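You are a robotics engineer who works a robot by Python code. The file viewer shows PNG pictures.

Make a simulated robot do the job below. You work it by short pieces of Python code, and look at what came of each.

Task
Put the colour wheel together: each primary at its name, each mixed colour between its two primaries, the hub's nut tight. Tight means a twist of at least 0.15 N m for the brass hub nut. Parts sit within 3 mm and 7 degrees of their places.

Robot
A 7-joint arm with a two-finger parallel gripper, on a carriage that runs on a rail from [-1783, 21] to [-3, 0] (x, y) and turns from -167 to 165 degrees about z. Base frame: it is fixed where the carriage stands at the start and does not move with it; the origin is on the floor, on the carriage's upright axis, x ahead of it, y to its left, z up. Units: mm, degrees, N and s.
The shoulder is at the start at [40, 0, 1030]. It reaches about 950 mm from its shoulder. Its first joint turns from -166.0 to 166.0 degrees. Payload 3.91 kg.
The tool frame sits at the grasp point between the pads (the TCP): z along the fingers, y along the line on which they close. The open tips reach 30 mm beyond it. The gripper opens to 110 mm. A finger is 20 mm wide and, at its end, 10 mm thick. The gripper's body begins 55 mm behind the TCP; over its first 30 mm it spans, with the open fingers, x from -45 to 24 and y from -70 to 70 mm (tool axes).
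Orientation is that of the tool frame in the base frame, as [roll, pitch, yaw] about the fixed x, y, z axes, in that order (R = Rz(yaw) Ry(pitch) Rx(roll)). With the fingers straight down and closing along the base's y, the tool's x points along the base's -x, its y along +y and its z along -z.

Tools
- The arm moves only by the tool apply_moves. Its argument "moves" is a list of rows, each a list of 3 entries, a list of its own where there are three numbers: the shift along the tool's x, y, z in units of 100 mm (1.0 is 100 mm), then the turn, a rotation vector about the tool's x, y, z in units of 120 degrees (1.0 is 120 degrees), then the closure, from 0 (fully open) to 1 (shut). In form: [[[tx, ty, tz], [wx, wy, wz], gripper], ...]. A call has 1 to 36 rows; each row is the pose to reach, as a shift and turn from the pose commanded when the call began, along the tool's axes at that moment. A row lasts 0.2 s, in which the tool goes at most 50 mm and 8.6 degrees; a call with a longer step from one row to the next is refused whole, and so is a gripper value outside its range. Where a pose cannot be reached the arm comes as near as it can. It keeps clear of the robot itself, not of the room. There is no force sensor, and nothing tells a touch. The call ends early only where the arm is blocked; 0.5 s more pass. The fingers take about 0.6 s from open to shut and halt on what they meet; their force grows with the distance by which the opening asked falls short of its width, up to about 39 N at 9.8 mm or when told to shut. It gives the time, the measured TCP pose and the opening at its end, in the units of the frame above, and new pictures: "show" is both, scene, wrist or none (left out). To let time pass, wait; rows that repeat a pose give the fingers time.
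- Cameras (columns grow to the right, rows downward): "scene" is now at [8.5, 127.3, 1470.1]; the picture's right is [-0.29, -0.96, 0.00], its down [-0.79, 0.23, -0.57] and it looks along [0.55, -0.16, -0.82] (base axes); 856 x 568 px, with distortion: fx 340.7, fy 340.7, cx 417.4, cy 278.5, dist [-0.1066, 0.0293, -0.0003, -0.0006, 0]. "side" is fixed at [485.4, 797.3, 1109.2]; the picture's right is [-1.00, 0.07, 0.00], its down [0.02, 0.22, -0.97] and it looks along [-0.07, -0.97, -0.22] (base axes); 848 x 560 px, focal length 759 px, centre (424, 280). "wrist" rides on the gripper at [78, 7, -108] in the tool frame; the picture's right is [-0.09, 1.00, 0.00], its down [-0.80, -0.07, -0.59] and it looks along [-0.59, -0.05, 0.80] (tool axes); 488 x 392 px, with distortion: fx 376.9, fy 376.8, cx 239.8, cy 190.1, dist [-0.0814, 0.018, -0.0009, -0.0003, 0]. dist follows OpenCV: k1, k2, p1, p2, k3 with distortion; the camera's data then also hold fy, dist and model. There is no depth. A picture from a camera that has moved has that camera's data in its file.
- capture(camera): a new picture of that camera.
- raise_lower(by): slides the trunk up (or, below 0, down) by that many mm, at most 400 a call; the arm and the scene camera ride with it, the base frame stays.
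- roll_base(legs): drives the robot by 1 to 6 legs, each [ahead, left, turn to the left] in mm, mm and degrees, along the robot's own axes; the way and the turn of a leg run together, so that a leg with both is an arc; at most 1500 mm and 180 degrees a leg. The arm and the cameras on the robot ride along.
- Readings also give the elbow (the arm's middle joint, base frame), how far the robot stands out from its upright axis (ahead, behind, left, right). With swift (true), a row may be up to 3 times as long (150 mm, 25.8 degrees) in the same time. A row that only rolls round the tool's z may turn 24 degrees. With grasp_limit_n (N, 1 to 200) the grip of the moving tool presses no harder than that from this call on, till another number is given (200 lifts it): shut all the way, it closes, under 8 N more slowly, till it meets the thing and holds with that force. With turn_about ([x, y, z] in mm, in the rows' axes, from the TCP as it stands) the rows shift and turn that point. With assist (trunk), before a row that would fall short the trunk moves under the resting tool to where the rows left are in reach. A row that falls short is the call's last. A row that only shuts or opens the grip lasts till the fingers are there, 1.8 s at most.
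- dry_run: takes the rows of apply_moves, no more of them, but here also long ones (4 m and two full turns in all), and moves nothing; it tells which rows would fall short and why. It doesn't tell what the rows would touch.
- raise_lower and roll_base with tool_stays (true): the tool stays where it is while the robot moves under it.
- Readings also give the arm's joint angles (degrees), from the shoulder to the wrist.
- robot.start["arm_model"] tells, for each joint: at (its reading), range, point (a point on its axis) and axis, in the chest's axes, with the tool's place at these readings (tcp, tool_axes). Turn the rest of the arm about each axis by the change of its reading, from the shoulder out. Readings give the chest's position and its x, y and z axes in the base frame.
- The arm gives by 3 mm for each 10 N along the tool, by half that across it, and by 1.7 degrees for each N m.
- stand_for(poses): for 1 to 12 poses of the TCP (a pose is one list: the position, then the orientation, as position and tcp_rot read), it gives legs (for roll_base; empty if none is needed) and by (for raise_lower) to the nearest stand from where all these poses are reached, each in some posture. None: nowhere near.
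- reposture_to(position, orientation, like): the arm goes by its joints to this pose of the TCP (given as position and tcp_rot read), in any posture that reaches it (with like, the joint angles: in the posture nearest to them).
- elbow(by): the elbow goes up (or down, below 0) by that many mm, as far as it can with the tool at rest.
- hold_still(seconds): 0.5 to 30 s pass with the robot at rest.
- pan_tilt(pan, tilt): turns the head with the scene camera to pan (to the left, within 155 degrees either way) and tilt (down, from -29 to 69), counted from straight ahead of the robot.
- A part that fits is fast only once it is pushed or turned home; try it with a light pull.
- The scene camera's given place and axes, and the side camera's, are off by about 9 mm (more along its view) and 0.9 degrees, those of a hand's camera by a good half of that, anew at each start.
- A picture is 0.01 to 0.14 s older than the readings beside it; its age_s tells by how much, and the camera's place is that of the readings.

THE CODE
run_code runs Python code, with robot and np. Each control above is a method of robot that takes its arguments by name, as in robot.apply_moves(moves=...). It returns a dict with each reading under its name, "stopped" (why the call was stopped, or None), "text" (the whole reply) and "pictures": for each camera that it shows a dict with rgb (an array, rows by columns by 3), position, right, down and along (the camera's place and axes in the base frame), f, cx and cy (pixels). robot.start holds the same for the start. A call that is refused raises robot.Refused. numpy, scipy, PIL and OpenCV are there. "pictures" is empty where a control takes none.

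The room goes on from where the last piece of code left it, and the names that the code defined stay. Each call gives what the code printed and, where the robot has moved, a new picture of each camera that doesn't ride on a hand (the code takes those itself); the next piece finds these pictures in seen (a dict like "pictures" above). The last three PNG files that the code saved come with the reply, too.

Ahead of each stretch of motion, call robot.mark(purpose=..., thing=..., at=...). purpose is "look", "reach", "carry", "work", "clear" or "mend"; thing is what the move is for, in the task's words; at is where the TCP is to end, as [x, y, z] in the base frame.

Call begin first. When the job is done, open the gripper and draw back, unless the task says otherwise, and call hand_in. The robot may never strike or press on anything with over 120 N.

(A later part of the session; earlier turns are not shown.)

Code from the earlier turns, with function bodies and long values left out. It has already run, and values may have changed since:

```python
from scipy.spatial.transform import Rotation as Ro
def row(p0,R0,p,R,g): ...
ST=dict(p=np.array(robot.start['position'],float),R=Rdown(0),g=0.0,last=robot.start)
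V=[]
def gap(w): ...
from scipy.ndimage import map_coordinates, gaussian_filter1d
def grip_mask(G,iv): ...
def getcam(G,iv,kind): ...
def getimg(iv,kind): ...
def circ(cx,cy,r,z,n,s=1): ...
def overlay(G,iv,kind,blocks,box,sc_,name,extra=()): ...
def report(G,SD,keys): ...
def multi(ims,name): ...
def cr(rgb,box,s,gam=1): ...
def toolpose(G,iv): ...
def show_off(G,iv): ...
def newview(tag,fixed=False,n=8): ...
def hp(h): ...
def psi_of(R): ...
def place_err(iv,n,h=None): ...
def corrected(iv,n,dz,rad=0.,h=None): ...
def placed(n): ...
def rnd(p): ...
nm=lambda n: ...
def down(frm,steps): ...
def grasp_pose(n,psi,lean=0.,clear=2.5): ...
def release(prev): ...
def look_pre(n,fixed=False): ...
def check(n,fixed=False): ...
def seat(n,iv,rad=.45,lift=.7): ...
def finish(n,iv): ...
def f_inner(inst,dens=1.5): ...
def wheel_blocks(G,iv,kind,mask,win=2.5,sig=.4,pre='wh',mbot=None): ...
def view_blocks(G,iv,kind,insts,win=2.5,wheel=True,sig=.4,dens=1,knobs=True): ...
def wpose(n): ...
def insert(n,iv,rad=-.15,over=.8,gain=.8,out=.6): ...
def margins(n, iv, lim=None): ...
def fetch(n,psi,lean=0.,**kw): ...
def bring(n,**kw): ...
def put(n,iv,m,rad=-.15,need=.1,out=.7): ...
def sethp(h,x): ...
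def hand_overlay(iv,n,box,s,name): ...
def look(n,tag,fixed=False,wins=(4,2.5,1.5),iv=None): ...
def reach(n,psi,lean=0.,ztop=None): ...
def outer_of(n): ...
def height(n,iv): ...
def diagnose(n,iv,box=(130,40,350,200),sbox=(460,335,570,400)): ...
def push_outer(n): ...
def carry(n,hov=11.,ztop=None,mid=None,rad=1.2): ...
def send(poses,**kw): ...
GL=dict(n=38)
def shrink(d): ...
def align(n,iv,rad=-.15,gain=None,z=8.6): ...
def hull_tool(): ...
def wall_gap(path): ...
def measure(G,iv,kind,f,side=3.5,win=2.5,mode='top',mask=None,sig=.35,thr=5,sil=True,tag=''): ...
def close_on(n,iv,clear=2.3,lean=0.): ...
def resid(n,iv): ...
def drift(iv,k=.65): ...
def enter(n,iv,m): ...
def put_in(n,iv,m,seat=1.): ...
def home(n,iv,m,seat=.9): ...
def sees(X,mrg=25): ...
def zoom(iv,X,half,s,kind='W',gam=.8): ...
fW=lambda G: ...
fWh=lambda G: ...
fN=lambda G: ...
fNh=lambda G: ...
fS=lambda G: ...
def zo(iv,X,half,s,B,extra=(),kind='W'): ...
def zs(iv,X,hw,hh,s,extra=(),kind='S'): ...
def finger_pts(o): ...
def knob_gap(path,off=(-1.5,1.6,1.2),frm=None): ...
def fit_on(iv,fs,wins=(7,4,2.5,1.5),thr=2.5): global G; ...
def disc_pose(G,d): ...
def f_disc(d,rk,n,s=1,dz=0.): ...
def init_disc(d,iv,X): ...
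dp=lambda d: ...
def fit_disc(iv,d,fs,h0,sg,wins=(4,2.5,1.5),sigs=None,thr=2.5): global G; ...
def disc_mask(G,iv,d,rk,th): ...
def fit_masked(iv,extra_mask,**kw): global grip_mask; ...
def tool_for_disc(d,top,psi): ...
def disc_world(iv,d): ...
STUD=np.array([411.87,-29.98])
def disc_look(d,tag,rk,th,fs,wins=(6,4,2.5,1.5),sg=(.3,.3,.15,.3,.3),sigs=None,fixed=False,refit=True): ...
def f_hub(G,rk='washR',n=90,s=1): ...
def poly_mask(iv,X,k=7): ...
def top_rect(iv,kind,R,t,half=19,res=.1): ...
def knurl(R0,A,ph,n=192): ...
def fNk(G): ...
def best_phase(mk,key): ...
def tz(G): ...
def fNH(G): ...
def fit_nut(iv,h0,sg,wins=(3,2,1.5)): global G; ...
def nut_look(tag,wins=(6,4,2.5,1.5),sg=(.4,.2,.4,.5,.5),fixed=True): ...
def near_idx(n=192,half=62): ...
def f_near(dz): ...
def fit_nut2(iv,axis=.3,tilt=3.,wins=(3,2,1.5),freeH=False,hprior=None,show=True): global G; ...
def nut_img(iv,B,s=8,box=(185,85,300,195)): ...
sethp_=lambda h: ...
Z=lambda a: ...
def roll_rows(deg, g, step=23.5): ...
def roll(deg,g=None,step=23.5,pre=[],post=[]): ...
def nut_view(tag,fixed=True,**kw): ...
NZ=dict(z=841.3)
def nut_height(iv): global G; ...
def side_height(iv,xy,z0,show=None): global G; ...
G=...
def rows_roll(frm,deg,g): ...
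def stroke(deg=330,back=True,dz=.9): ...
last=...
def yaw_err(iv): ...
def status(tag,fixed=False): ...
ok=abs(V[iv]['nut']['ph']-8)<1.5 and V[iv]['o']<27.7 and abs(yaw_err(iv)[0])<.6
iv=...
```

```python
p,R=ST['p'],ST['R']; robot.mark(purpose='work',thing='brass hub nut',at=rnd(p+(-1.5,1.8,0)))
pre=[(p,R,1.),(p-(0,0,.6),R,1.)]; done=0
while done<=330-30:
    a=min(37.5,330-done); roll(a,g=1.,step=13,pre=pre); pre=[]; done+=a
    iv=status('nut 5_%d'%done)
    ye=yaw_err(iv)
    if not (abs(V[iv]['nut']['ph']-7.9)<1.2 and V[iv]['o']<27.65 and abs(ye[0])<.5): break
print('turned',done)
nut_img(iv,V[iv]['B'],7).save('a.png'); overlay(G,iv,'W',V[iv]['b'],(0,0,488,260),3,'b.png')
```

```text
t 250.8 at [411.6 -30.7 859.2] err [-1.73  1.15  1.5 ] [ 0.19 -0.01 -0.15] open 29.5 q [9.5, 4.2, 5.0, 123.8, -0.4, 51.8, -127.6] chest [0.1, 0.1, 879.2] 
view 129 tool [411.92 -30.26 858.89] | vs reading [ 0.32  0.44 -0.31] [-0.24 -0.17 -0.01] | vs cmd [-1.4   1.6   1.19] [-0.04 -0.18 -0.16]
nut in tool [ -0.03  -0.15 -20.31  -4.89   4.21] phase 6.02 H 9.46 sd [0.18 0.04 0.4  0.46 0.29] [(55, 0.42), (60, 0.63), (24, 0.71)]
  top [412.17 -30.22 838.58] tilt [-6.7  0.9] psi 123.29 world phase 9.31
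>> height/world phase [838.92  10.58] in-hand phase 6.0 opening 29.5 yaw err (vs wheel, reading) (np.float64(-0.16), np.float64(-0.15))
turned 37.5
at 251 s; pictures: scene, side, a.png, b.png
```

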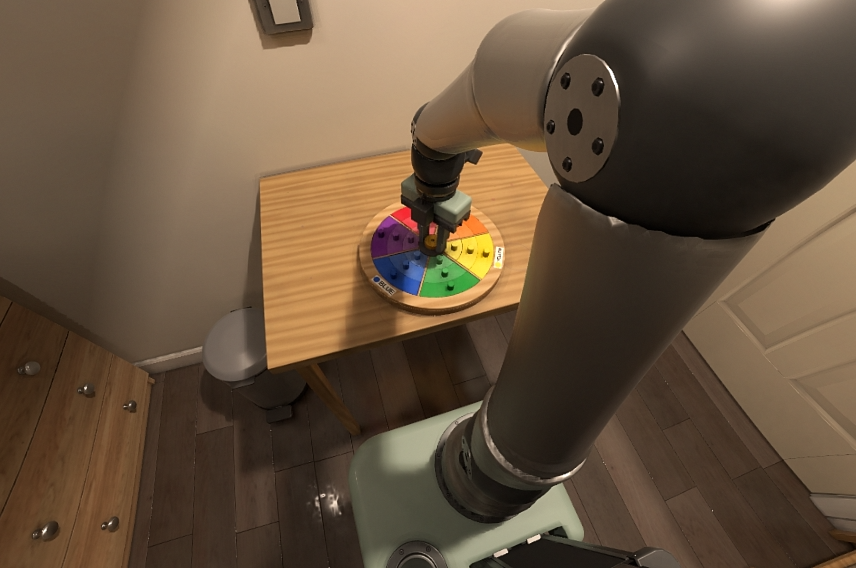

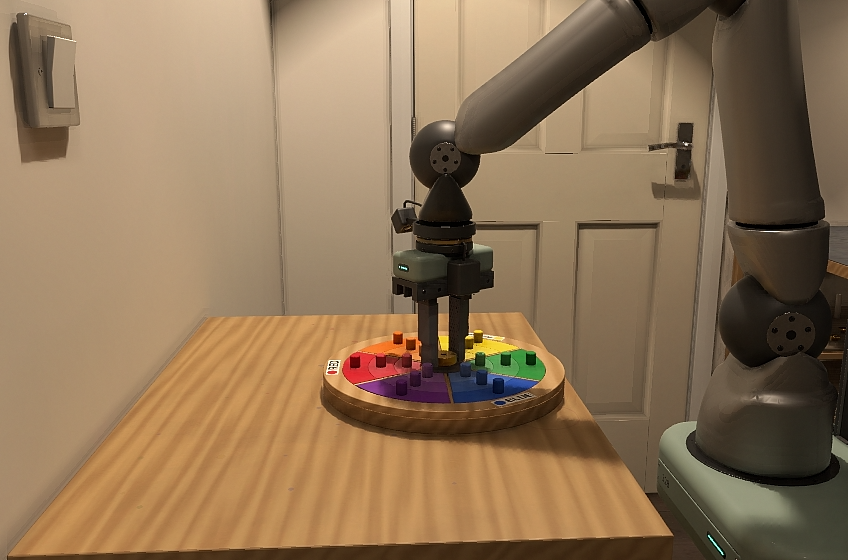

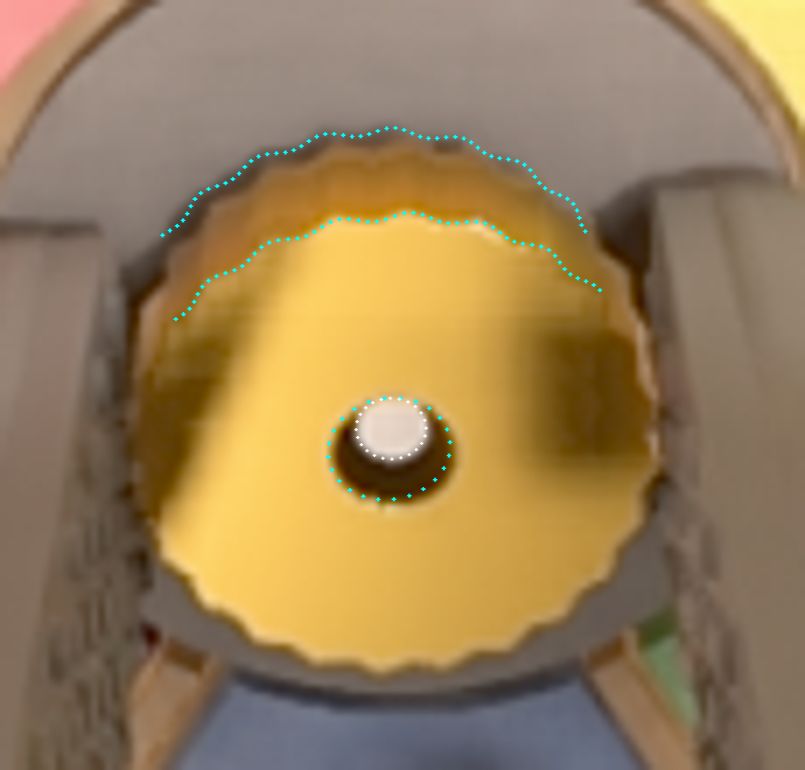

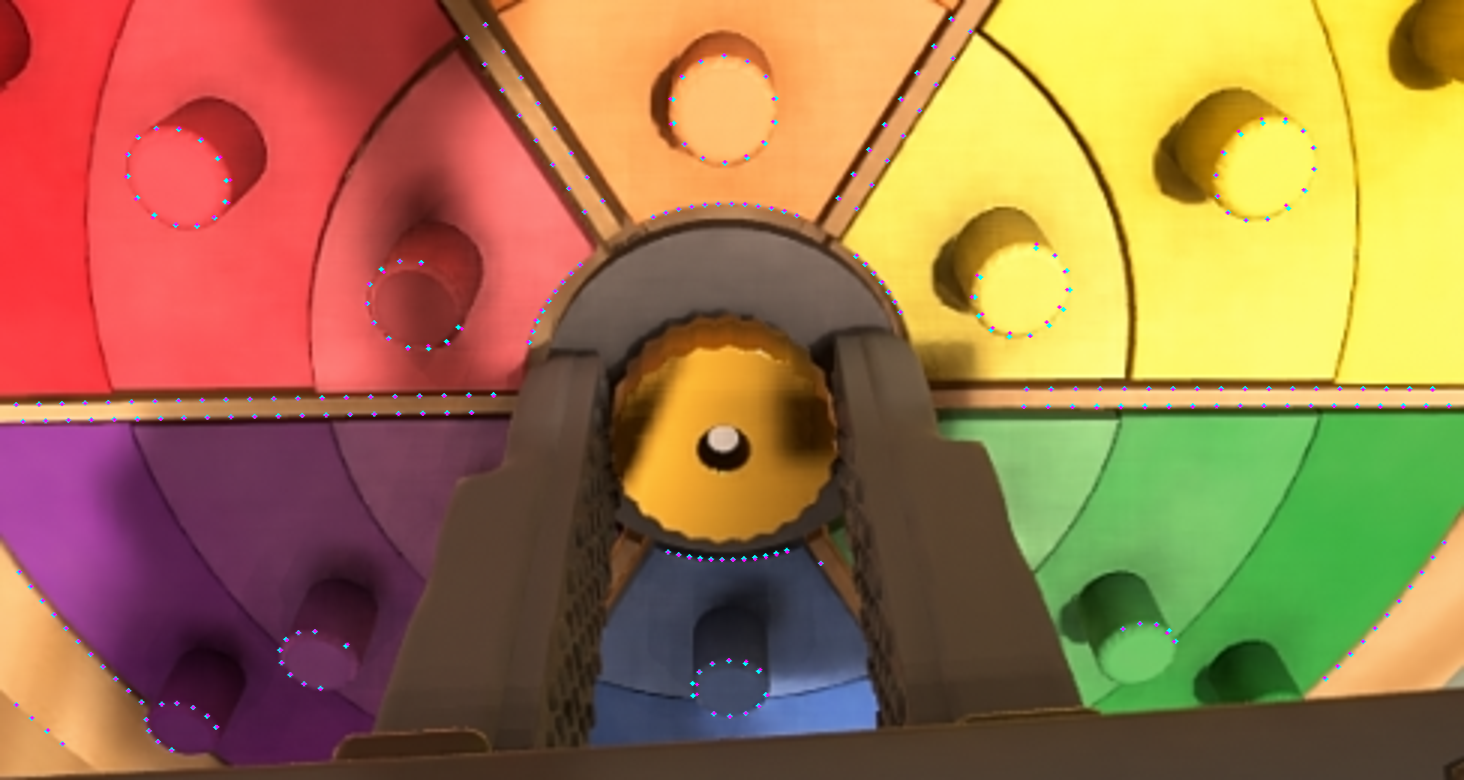

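```python
def step_turn(a,tag,step=13,pre=[]):
    roll(a,g=1.,step=step,pre=pre)
    iv=newview(tag,False); init_disc('nh',iv,[*STUD,NZ['z']])
    b,_=fit_masked(iv,disc_mask(G,iv,'nh','nutR',9)|poly_mask(iv,circ(*STUD,25.8,825,40)[0],3),wins=(6,4,2.5,1.5)); V[iv]['b']=b
    return iv,report(iv)
def nut_phase(iv,z):
    # knurl phase from the unwrapped top edge
    c=getcam(G,iv,'W'); im=getimg(iv,'W').astype(float); m=grip_mask(G,iv); a=np.radians(np.arange(0,360,1.)); rs=np.arange(13.4,16.01,.1)
    P=np.stack([STUD[0]+rs[:,None]*np.cos(a),STUD[1]+rs[:,None]*np.sin(a),np.full((len(rs),len(a)),z)],-1); u=c.proj(P.reshape(-1,3)).reshape(len(rs),len(a),2)
    I=np.stack([map_coordinates(im[...,k],[u[...,1],u[...,0]],order=3) for k in range(3)],-1)
    ok=~m[u[...,1].round().astype(int),u[...,0].round().astype(int)].any(0)
    g=np.linalg.norm(np.gradient(I,axis=0),axis=2)**3; r=(g*rs[:,None]).sum(0)/g.sum(0); r=r-gaussian_filter1d(r,6,mode='wrap')
    s=(r*np.exp(1j*24*a))[ok].mean(); return np.degrees(np.angle(s))/24%15,2*abs(s)
def report(iv):
    R_,t_=toolpose(G,iv); ps=psi_of(R_); ph,amp=nut_phase(iv,NZ['w']); V[iv]['nut']=dict(t=np.array([*STUD,NZ['w']-1]),ph=(ph-ps)%15); h=nut_height(iv); NZ['w']=.5*(NZ['w']+h[0]); NZ['z']=NZ['w']-.5
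    o=dict(psi=round(ps,1),wph=round(ph,1),amp=round(amp,2),hph=round((ph-ps)%15,1),h=float(h[0]),o=V[iv]['o'],yaw=[float(x) for x in yaw_err(iv)],tool=t_.round(1).tolist())
    print('>>',iv,{k:(float(v) if isinstance(v,np.floating) else v) for k,v in o.items()}); return o
for i,z in ((127,838.97),(128,838.95),(129,838.9)): NZ['w']=z; prev=report(i)
while done<=330-30:
    iv,o=step_turn(min(37.5,330-done),'nut 5_%d'%done); done+=min(37.5,330-done)
    dph=(o['hph']-prev['hph']+7.5)%15-7.5
    if abs(dph)>1.2 or abs(o['o']-prev['o'])>.5 or abs(o['yaw'][0])>.45: break
    prev=o
print('turned',done)
nut_img(iv,[],7).save('a.png'); overlay(G,iv,'W',V[iv]['b'],(0,0,488,260),3,'b.png')
```

```text
>> 127 {'psi': -169.0, 'wph': 4.7, 'amp': 0.14, 'hph': 8.7, 'h': 838.97, 'o': 27.2, 'yaw': [0.06, -0.05], 'tool': [413.0, -29.8, 859.0]}
>> 128 {'psi': 161.0, 'wph': 3.7, 'amp': 0.14, 'hph': 7.7, 'h': 838.94, 'o': 36.5, 'yaw': [0.01, -0.05], 'tool': [412.0, -30.7, 858.8]}
>> 129 {'psi': 123.3, 'wph': 10.8, 'amp': 0.24, 'hph': 7.5, 'h': 838.91, 'o': 29.5, 'yaw': [-0.16, -0.15], 'tool': [411.9, -30.3, 858.9]}
t 251.9 at [411.4 -30.7 859.1] err [-1.93  1.15  1.4 ] [-0.11 -0.09 -0.05] open 29.5 q [7.6, 4.2, 3.1, 123.9, -0.4, 51.7, -90.1] chest [-0.0, 0.1, 879.3] 
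>> 130 {'psi': 85.9, 'wph': 3.8, 'amp': 0.21, 'hph': 7.9, 'h': 838.66, 'o': 29.5, 'yaw': [-0.02, -0.05], 'tool': [411.7, -30.3, 858.9]}
t 253.0 at [411.2 -30.5 859. ] err [-2.13  1.35  1.3 ] [-0.21  0.02  0.15] open 29.5 q [5.8, 4.2, 1.3, 123.9, -0.4, 51.8, -52.7] chest [0.1, 0.1, 879.2] 
>> 131 {'psi': 48.5, 'wph': 10.8, 'amp': 0.2, 'hph': 7.3, 'h': 838.15, 'o': 29.5, 'yaw': [0.09, 0.15], 'tool': [411.5, -30.2, 858.7]}
t 254.1 at [412.  -29.6 859.2] err [-1.33  2.25  1.5 ] [0.02 0.   0.15] open 29.5 q [4.1, 4.2, -0.6, 123.9, 0.1, 51.8, -15.8] chest [0.1, 0.1, 879.2] 
>> 132 {'psi': 11.1, 'wph': 3.8, 'amp': 0.25, 'hph': 7.7, 'h': 838.12, 'o': 29.5, 'yaw': [0.16, 0.15], 'tool': [411.4, -30.2, 858.6]}
t 255.3 at [412.7 -31.3 858.9] err [-0.63  0.55  1.2 ] [-0.09 -0.08 -0.05] open 28.0 q [2.2, 4.3, -2.5, 123.8, 0.0, 51.6, 21.9] chest [0.3, 0.1, 879.2] 
>> 133 {'psi': -26.5, 'wph': 14.2, 'amp': 0.18, 'hph': 10.7, 'h': 838.67, 'o': 28.0, 'yaw': [0.09, -0.05], 'tool': [412.8, -30.6, 858.3]}
turned 187.5
at 255 s; pictures: scene, side, a.png, b.png
```

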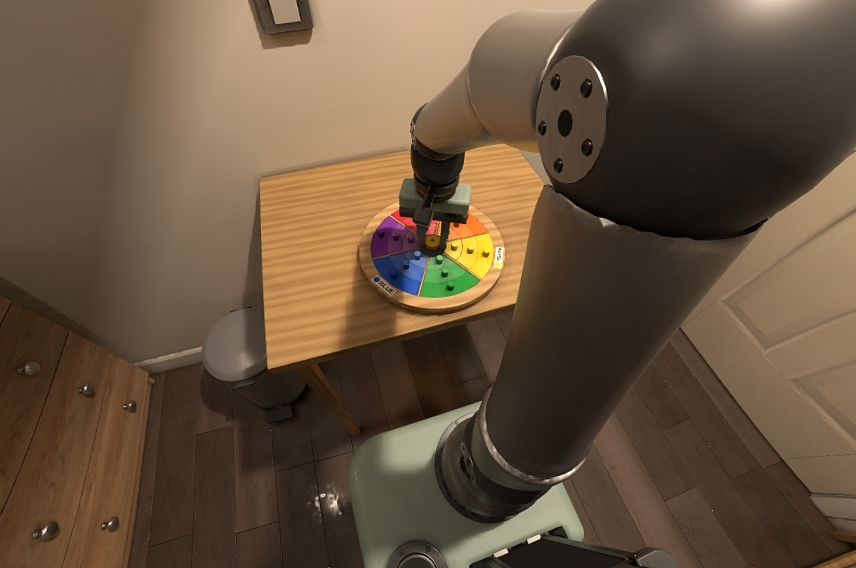

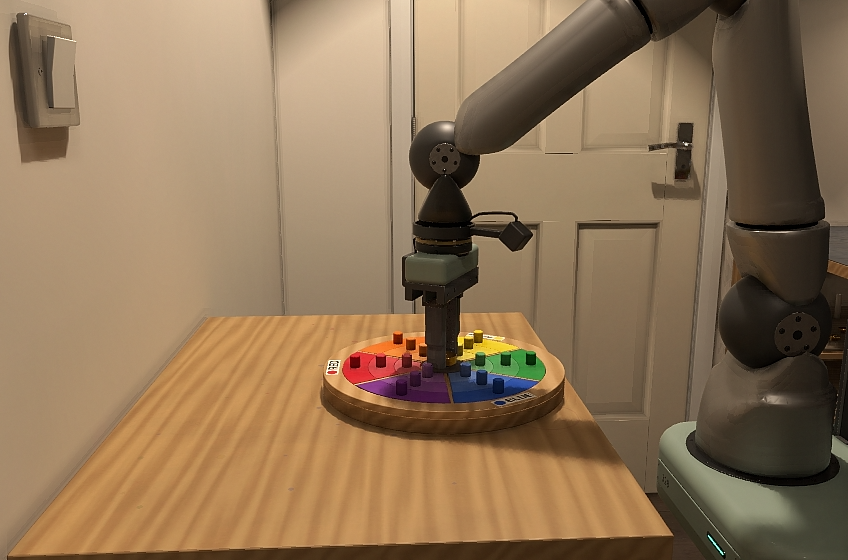

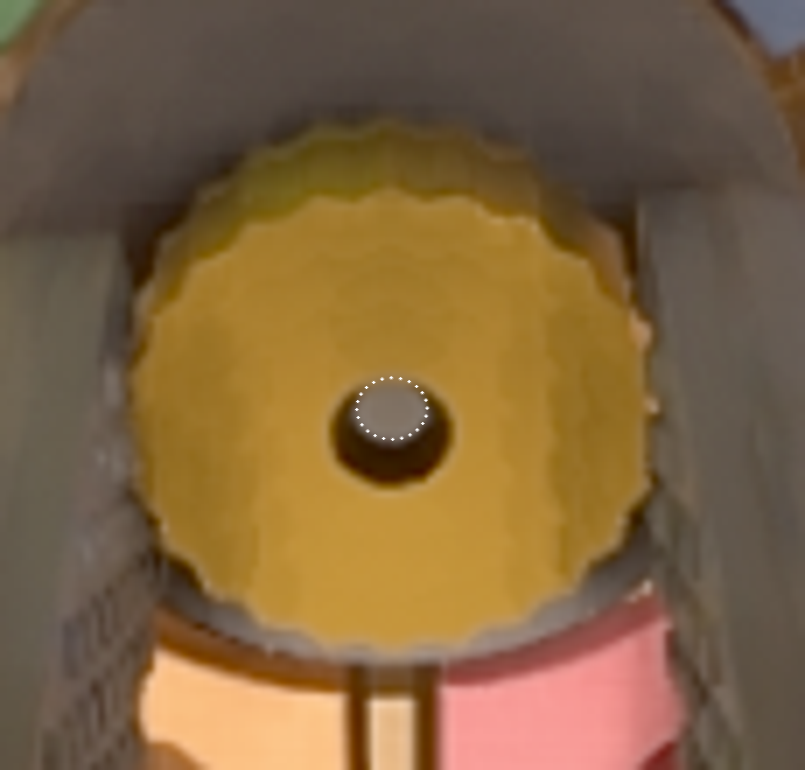

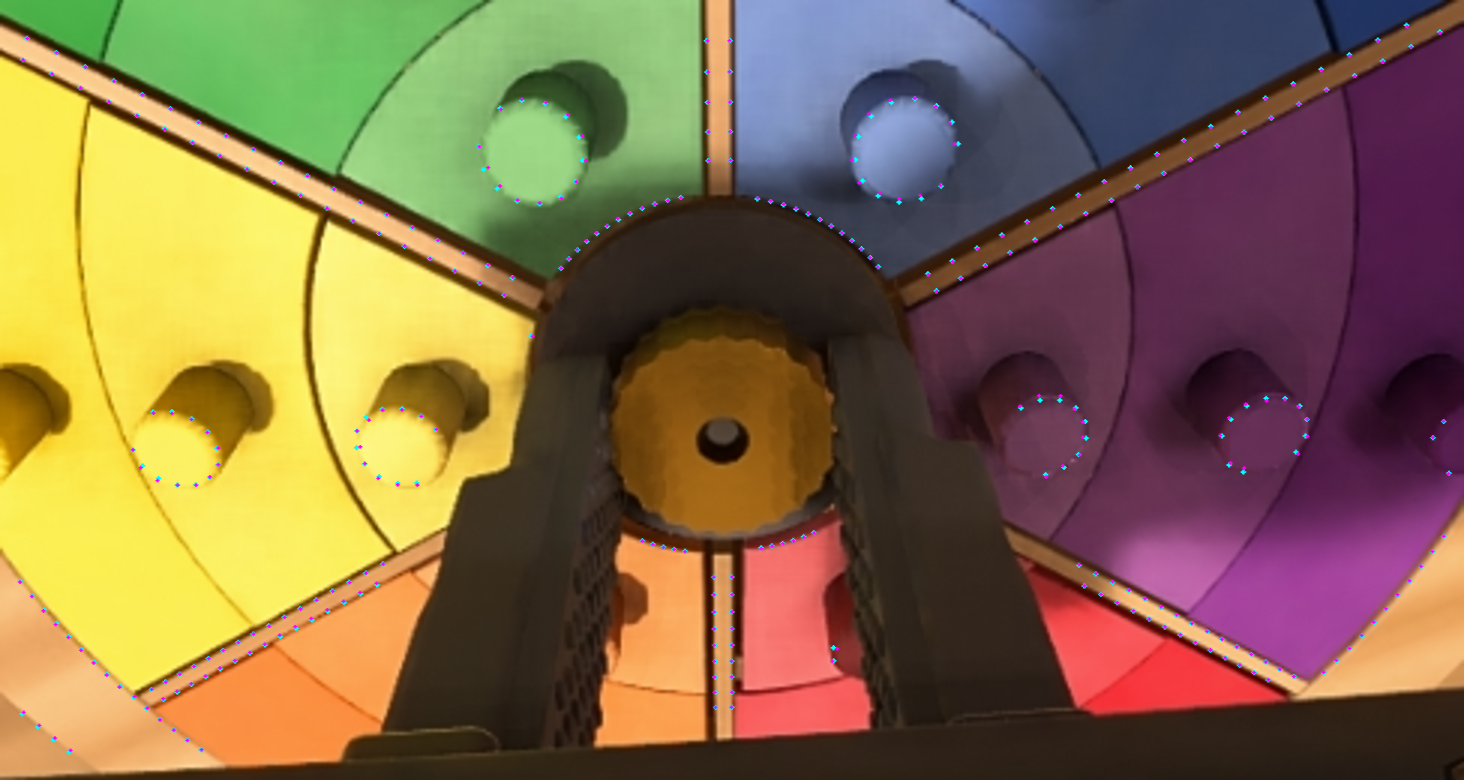

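```python
GL['n']=15; NZ['w']=838.45
robot.mark(purpose='work',thing='brass hub nut',at=rnd(toolpose(G,iv)[1]))
iv,o=step_turn(10,'nut tight1',step=3.4,pre=[(ST['p'],ST['R'],1.)])
show_off(G,iv)
nut_img(iv,[],7).save('a.png'); overlay(G,iv,'W',V[iv]['b'],(0,0,488,260),3,'b.png')
```

```text
t 256.6 at [412.5 -31.4 858.9] err [-0.83  0.45  1.2 ] [-0.1  -0.2   0.35] open 27.7 q [1.8, 4.3, -3.0, 123.9, 0.2, 51.6, 31.3] chest [0.3, 0.1, 879.2] 
>> 134 {'psi': -36.0, 'wph': 5.2, 'amp': 0.19, 'hph': 11.2, 'h': 838.61, 'o': 27.7, 'yaw': [0.57, 0.35], 'tool': [412.7, -30.7, 858.2]}
view 134 tool [412.66 -30.71 858.17] | vs reading [ 0.16  0.69 -0.73] [0.19 0.04 0.22] | vs cmd [-0.67  1.14  0.47] [ 0.09 -0.16  0.57]
at 257 s; pictures: scene, side, a.png, b.png
```

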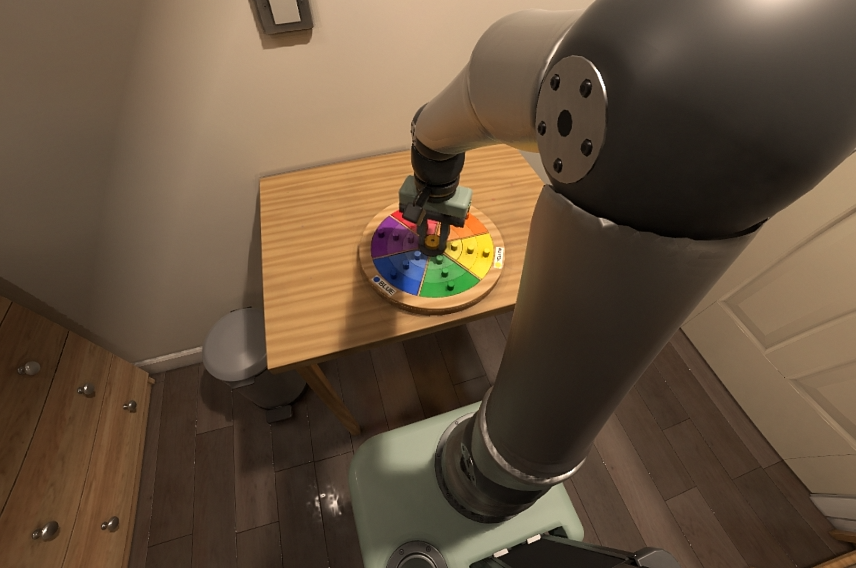

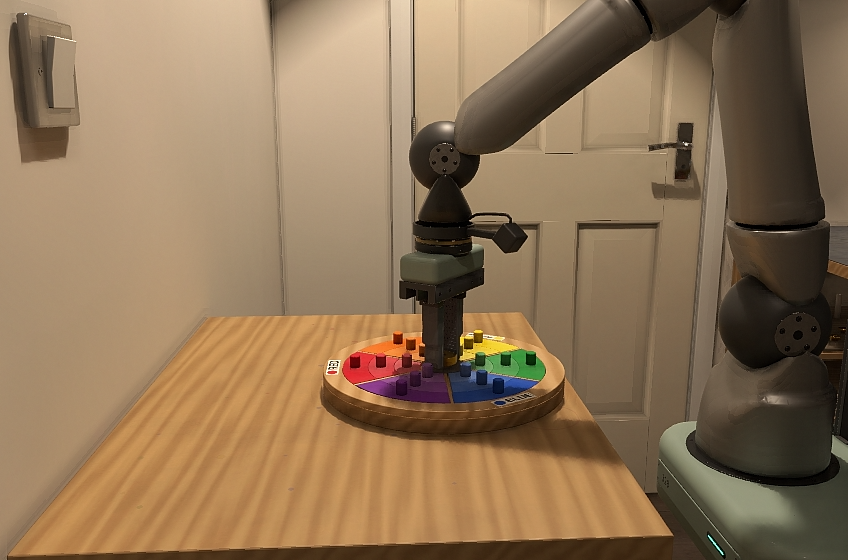

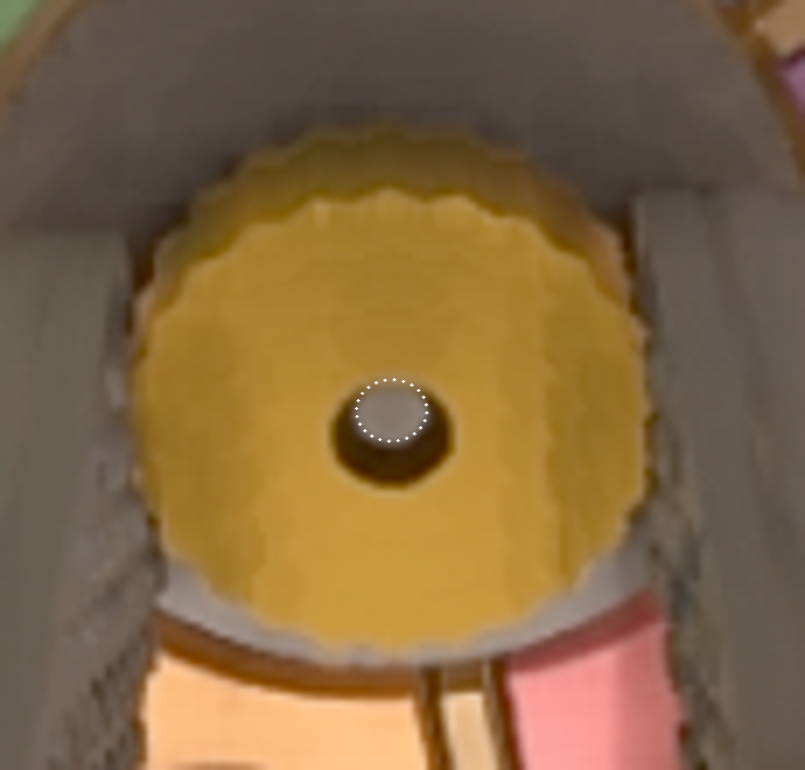

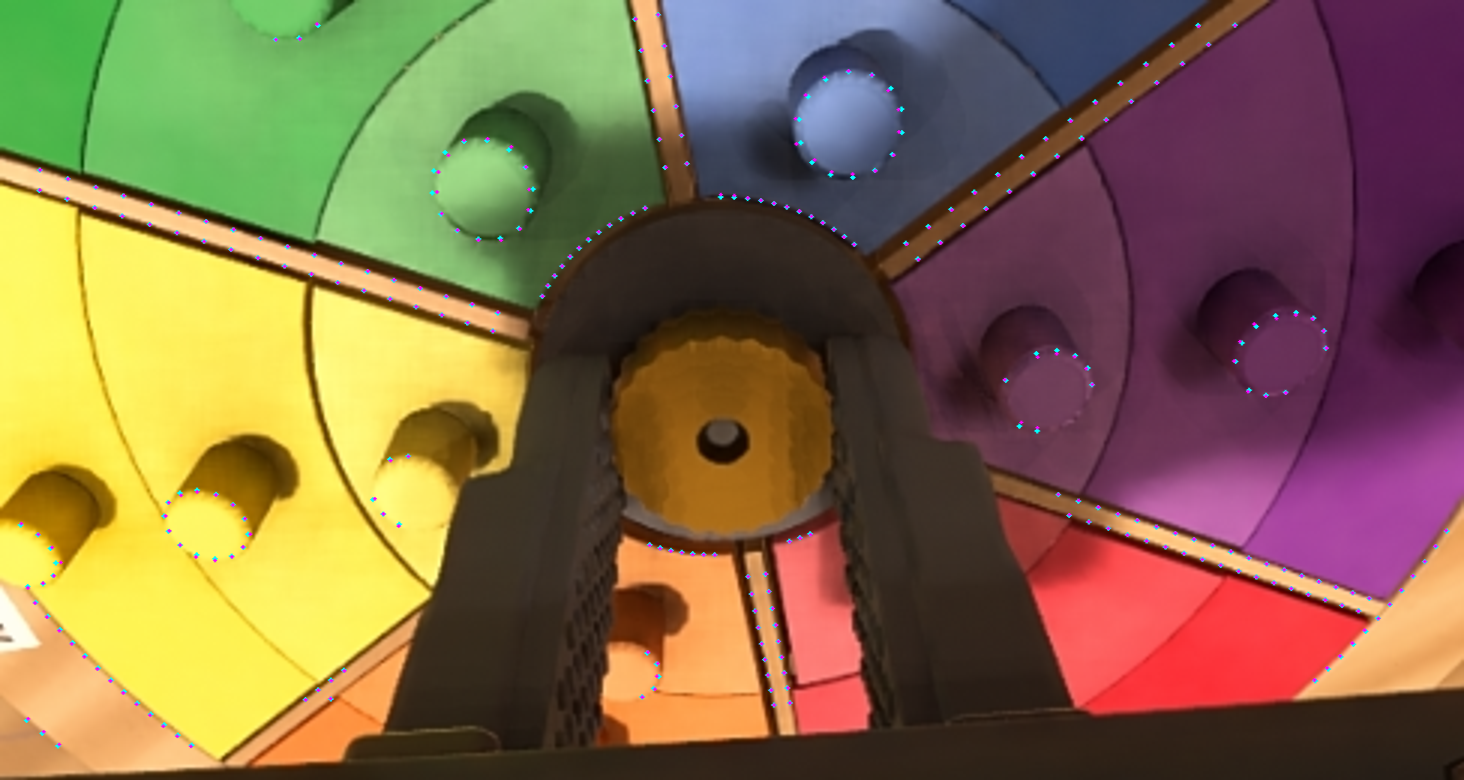

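```python
iv,o=step_turn(7,'nut tight2',step=2.4)
show_off(G,iv)
nut_img(iv,[],7).save('a.png'); overlay(G,iv,'W',V[iv]['b'],(0,0,488,260),3,'b.png')
```

```text
t 257.7 at [411.4 -29.5 859. ] err [-1.93  2.35  1.3 ] [-0.28 -0.05  0.35] open 28.3 q [1.3, 4.2, -3.3, 123.9, 0.0, 51.7, 38.5] chest [0.1, 0.1, 879.3] 
>> 135 {'psi': -43.0, 'wph': 1.7, 'amp': 0.16, 'hph': 14.7, 'h': 838.66, 'o': 28.3, 'yaw': [0.58, 0.35], 'tool': [411.8, -30.0, 858.3]}
view 135 tool [411.8  -30.05 858.33] | vs reading [ 0.4  -0.55 -0.67] [0.19 0.01 0.23] | vs cmd [-1.52  1.81  0.63] [-0.09 -0.04  0.58]
at 258 s; pictures: scene, side, a.png, b.png
```

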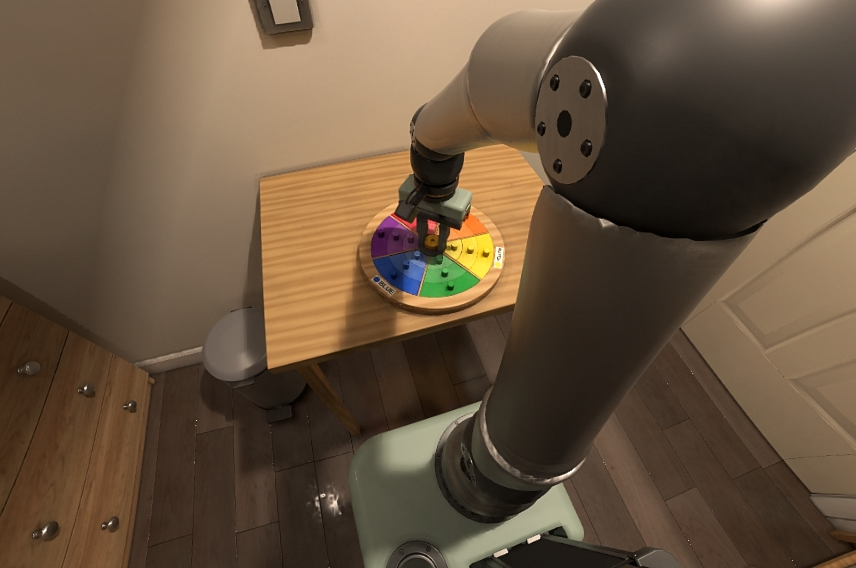

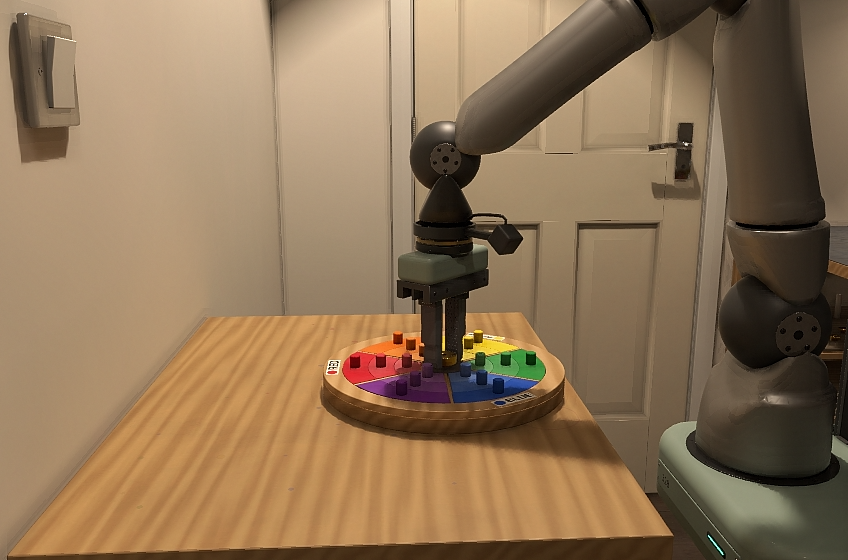

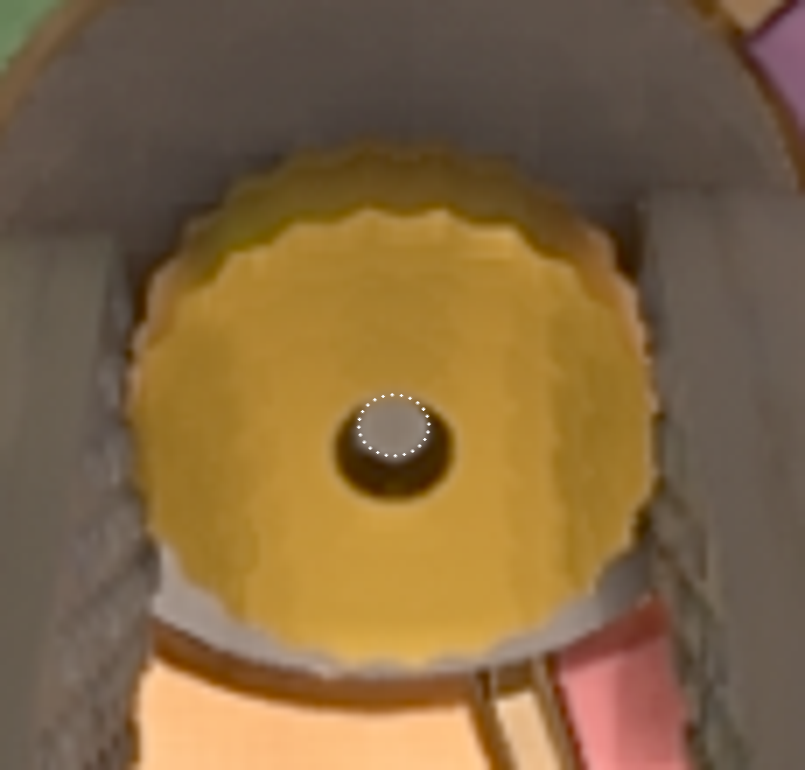

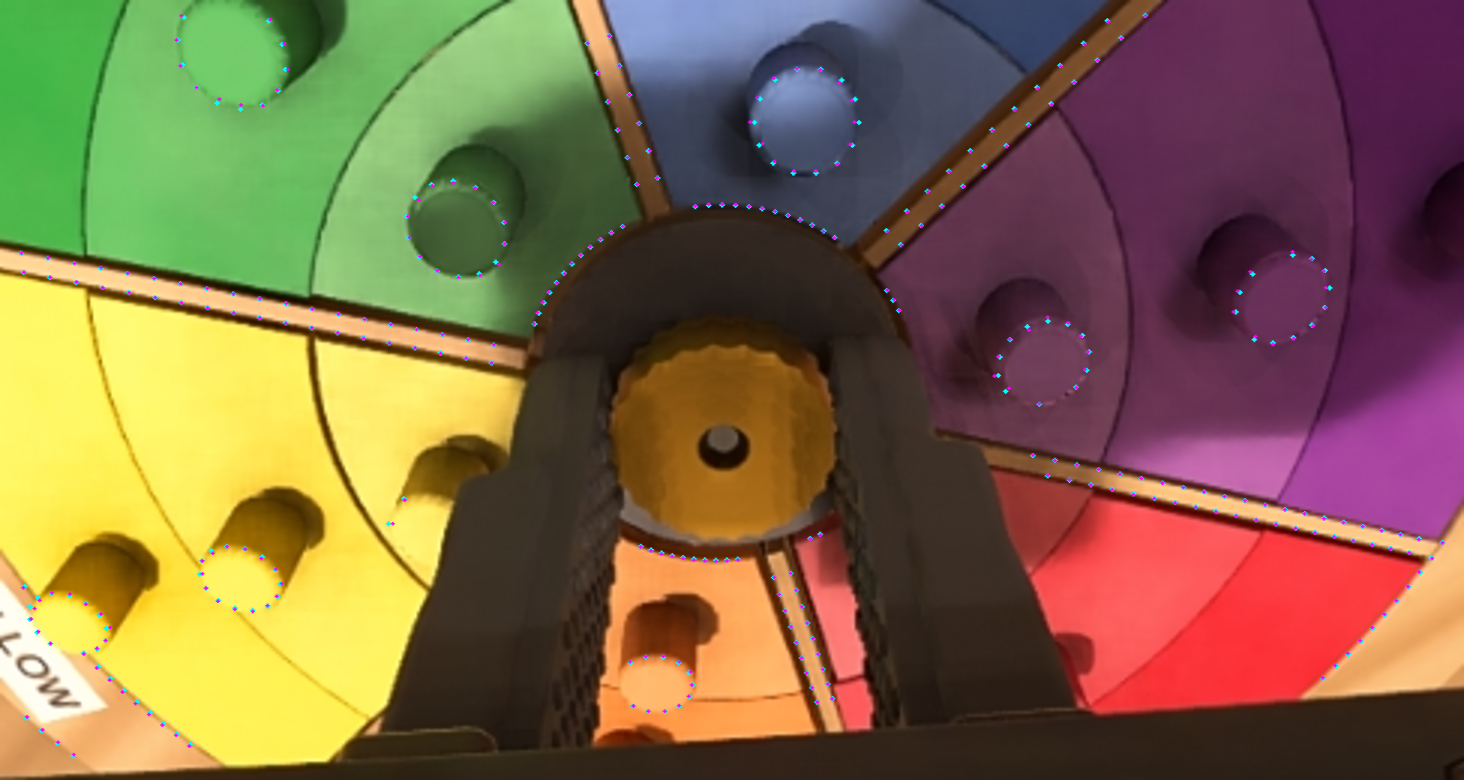

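```python
robot.mark(purpose='clear',thing='brass hub nut',at=rnd(toolpose(G,iv)[1]))
send([(ST['p'],ST['R'],gap(38))])
iv=newview('nut rel',True); init_disc('nh',iv,[*STUD,NZ['z']])
b,_=fit_masked(iv,disc_mask(G,iv,'nh','nutR',9)|poly_mask(iv,circ(*STUD,25.8,825,40)[0],3),wins=(6,4,2.5,1.5)); V[iv]['b']=b
o=report(iv); show_off(G,iv)
print('spring-back deg: picture %.2f reading %.2f'%tuple(np.subtract(yaw_err(135),yaw_err(iv))))
nut_img(iv,[],7).save('a.png')
```

```text
t 258.2 at [411.4 -29.5 859. ] err [-1.93  2.35  1.3 ] [-0.35  0.02 -0.05] open 38.2 q [1.3, 4.2, -3.3, 123.9, 0.0, 51.8, 39.0] chest [0.1, 0.1, 879.2] 
>> 136 {'psi': -43.5, 'wph': 2.1, 'amp': 0.14, 'hph': 0.6, 'h': 838.58, 'o': 38.2, 'yaw': [0.02, -0.05], 'tool': [411.8, -30.0, 858.4]}
view 136 tool [411.79 -30.05 858.36] | vs reading [ 0.39 -0.55 -0.64] [ 0.29 -0.01  0.07] | vs cmd [-1.54  1.81  0.66] [-0.06  0.01  0.02]
spring-back deg: picture 0.56 reading 0.40
at 258 s; pictures: scene, side, a.png
```

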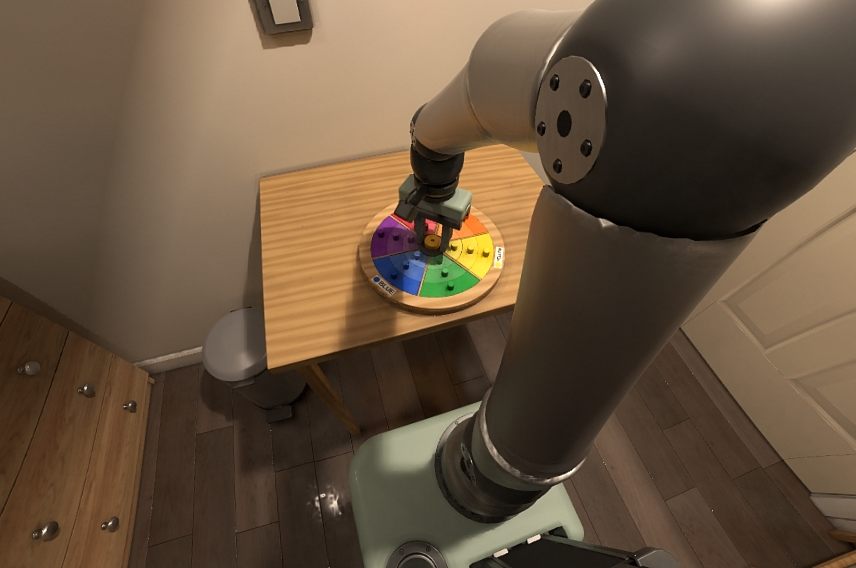

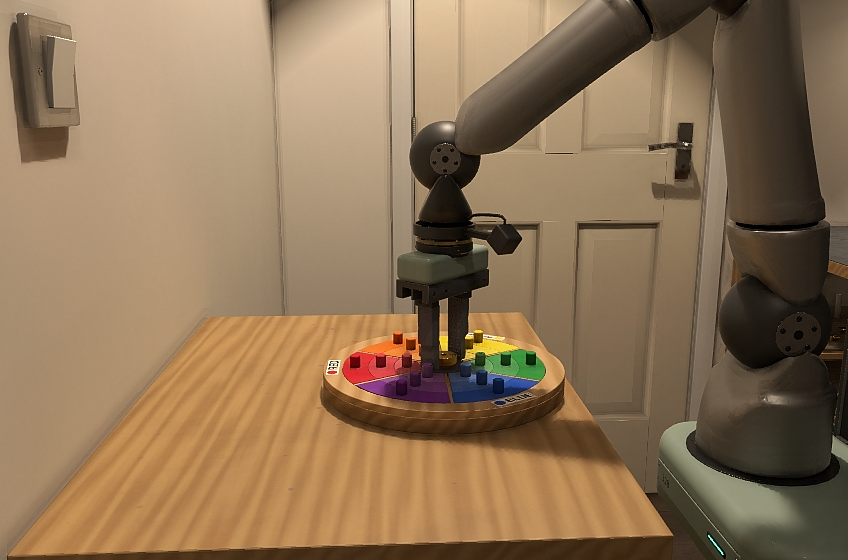

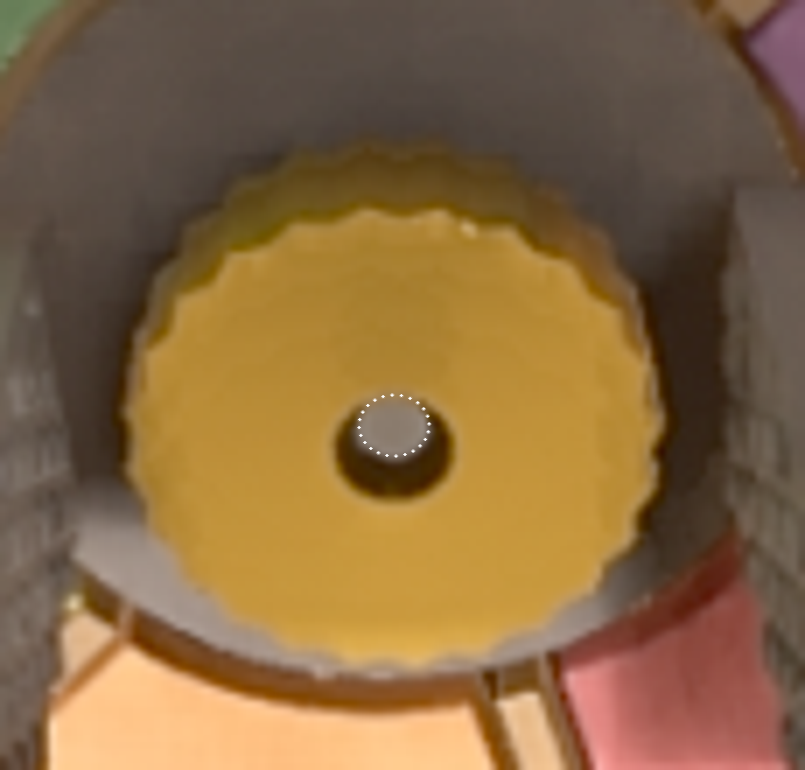

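```python
GL['n']=38
up=[(ST['p']+(0,0,8),ST['R'],ST['g']),(ST['p']+(0,0,26),ST['R'],ST['g'])]
pe=np.array([335.,40,1085]); p1=up[-1][0]; path=list(up)
for s in (.12,.29,.47,.65,.81,.92,.98,1.):
    a=s**1.6; path.append((np.r_[p1[:2]+(pe-p1)[:2]*a,p1[2]+(pe-p1)[2]*s],ST['R'],ST['g']*max(0,1-s*1.3)))
print([float(x) for x in knob_gap(path)],[round(float(np.linalg.norm(b[0]-a[0]))) for a,b in zip(path[:-1],path[1:])])
t=robot.dry_run(moves=[row(ST['p'],ST['R'],*x) for x in path])['text']; print(t); assert 'every row' in t
robot.mark(purpose='clear',thing='colour wheel',at=rnd(pe)); send(path)
iv=newview('final',True)
cr(getimg(iv,'W'),(0,0,488,270),3).save('a.png')
cr(getimg(iv,'S'),(310,310,580,445),6).save('b.png')
```

```text
[5.6, 5.6, 17.4, 40.6, 74.9, 111.2, 147.3, 179.5, 201.7, 214.1] [18, 24, 36, 40, 42, 39, 28, 16, 5]
every row is in reach
t 260.5 at [ 331.8   39.7 1085.3] err [-3.2 -0.3  0.3] [-0.28 -0.05 -0.05] open 109.8 q [3.1, -15.7, 8.3, 106.1, 2.1, 89.2, 48.5] chest [-0.0, 0.1, 879.7]
at 261 s; pictures: scene, side, a.png, b.png
```

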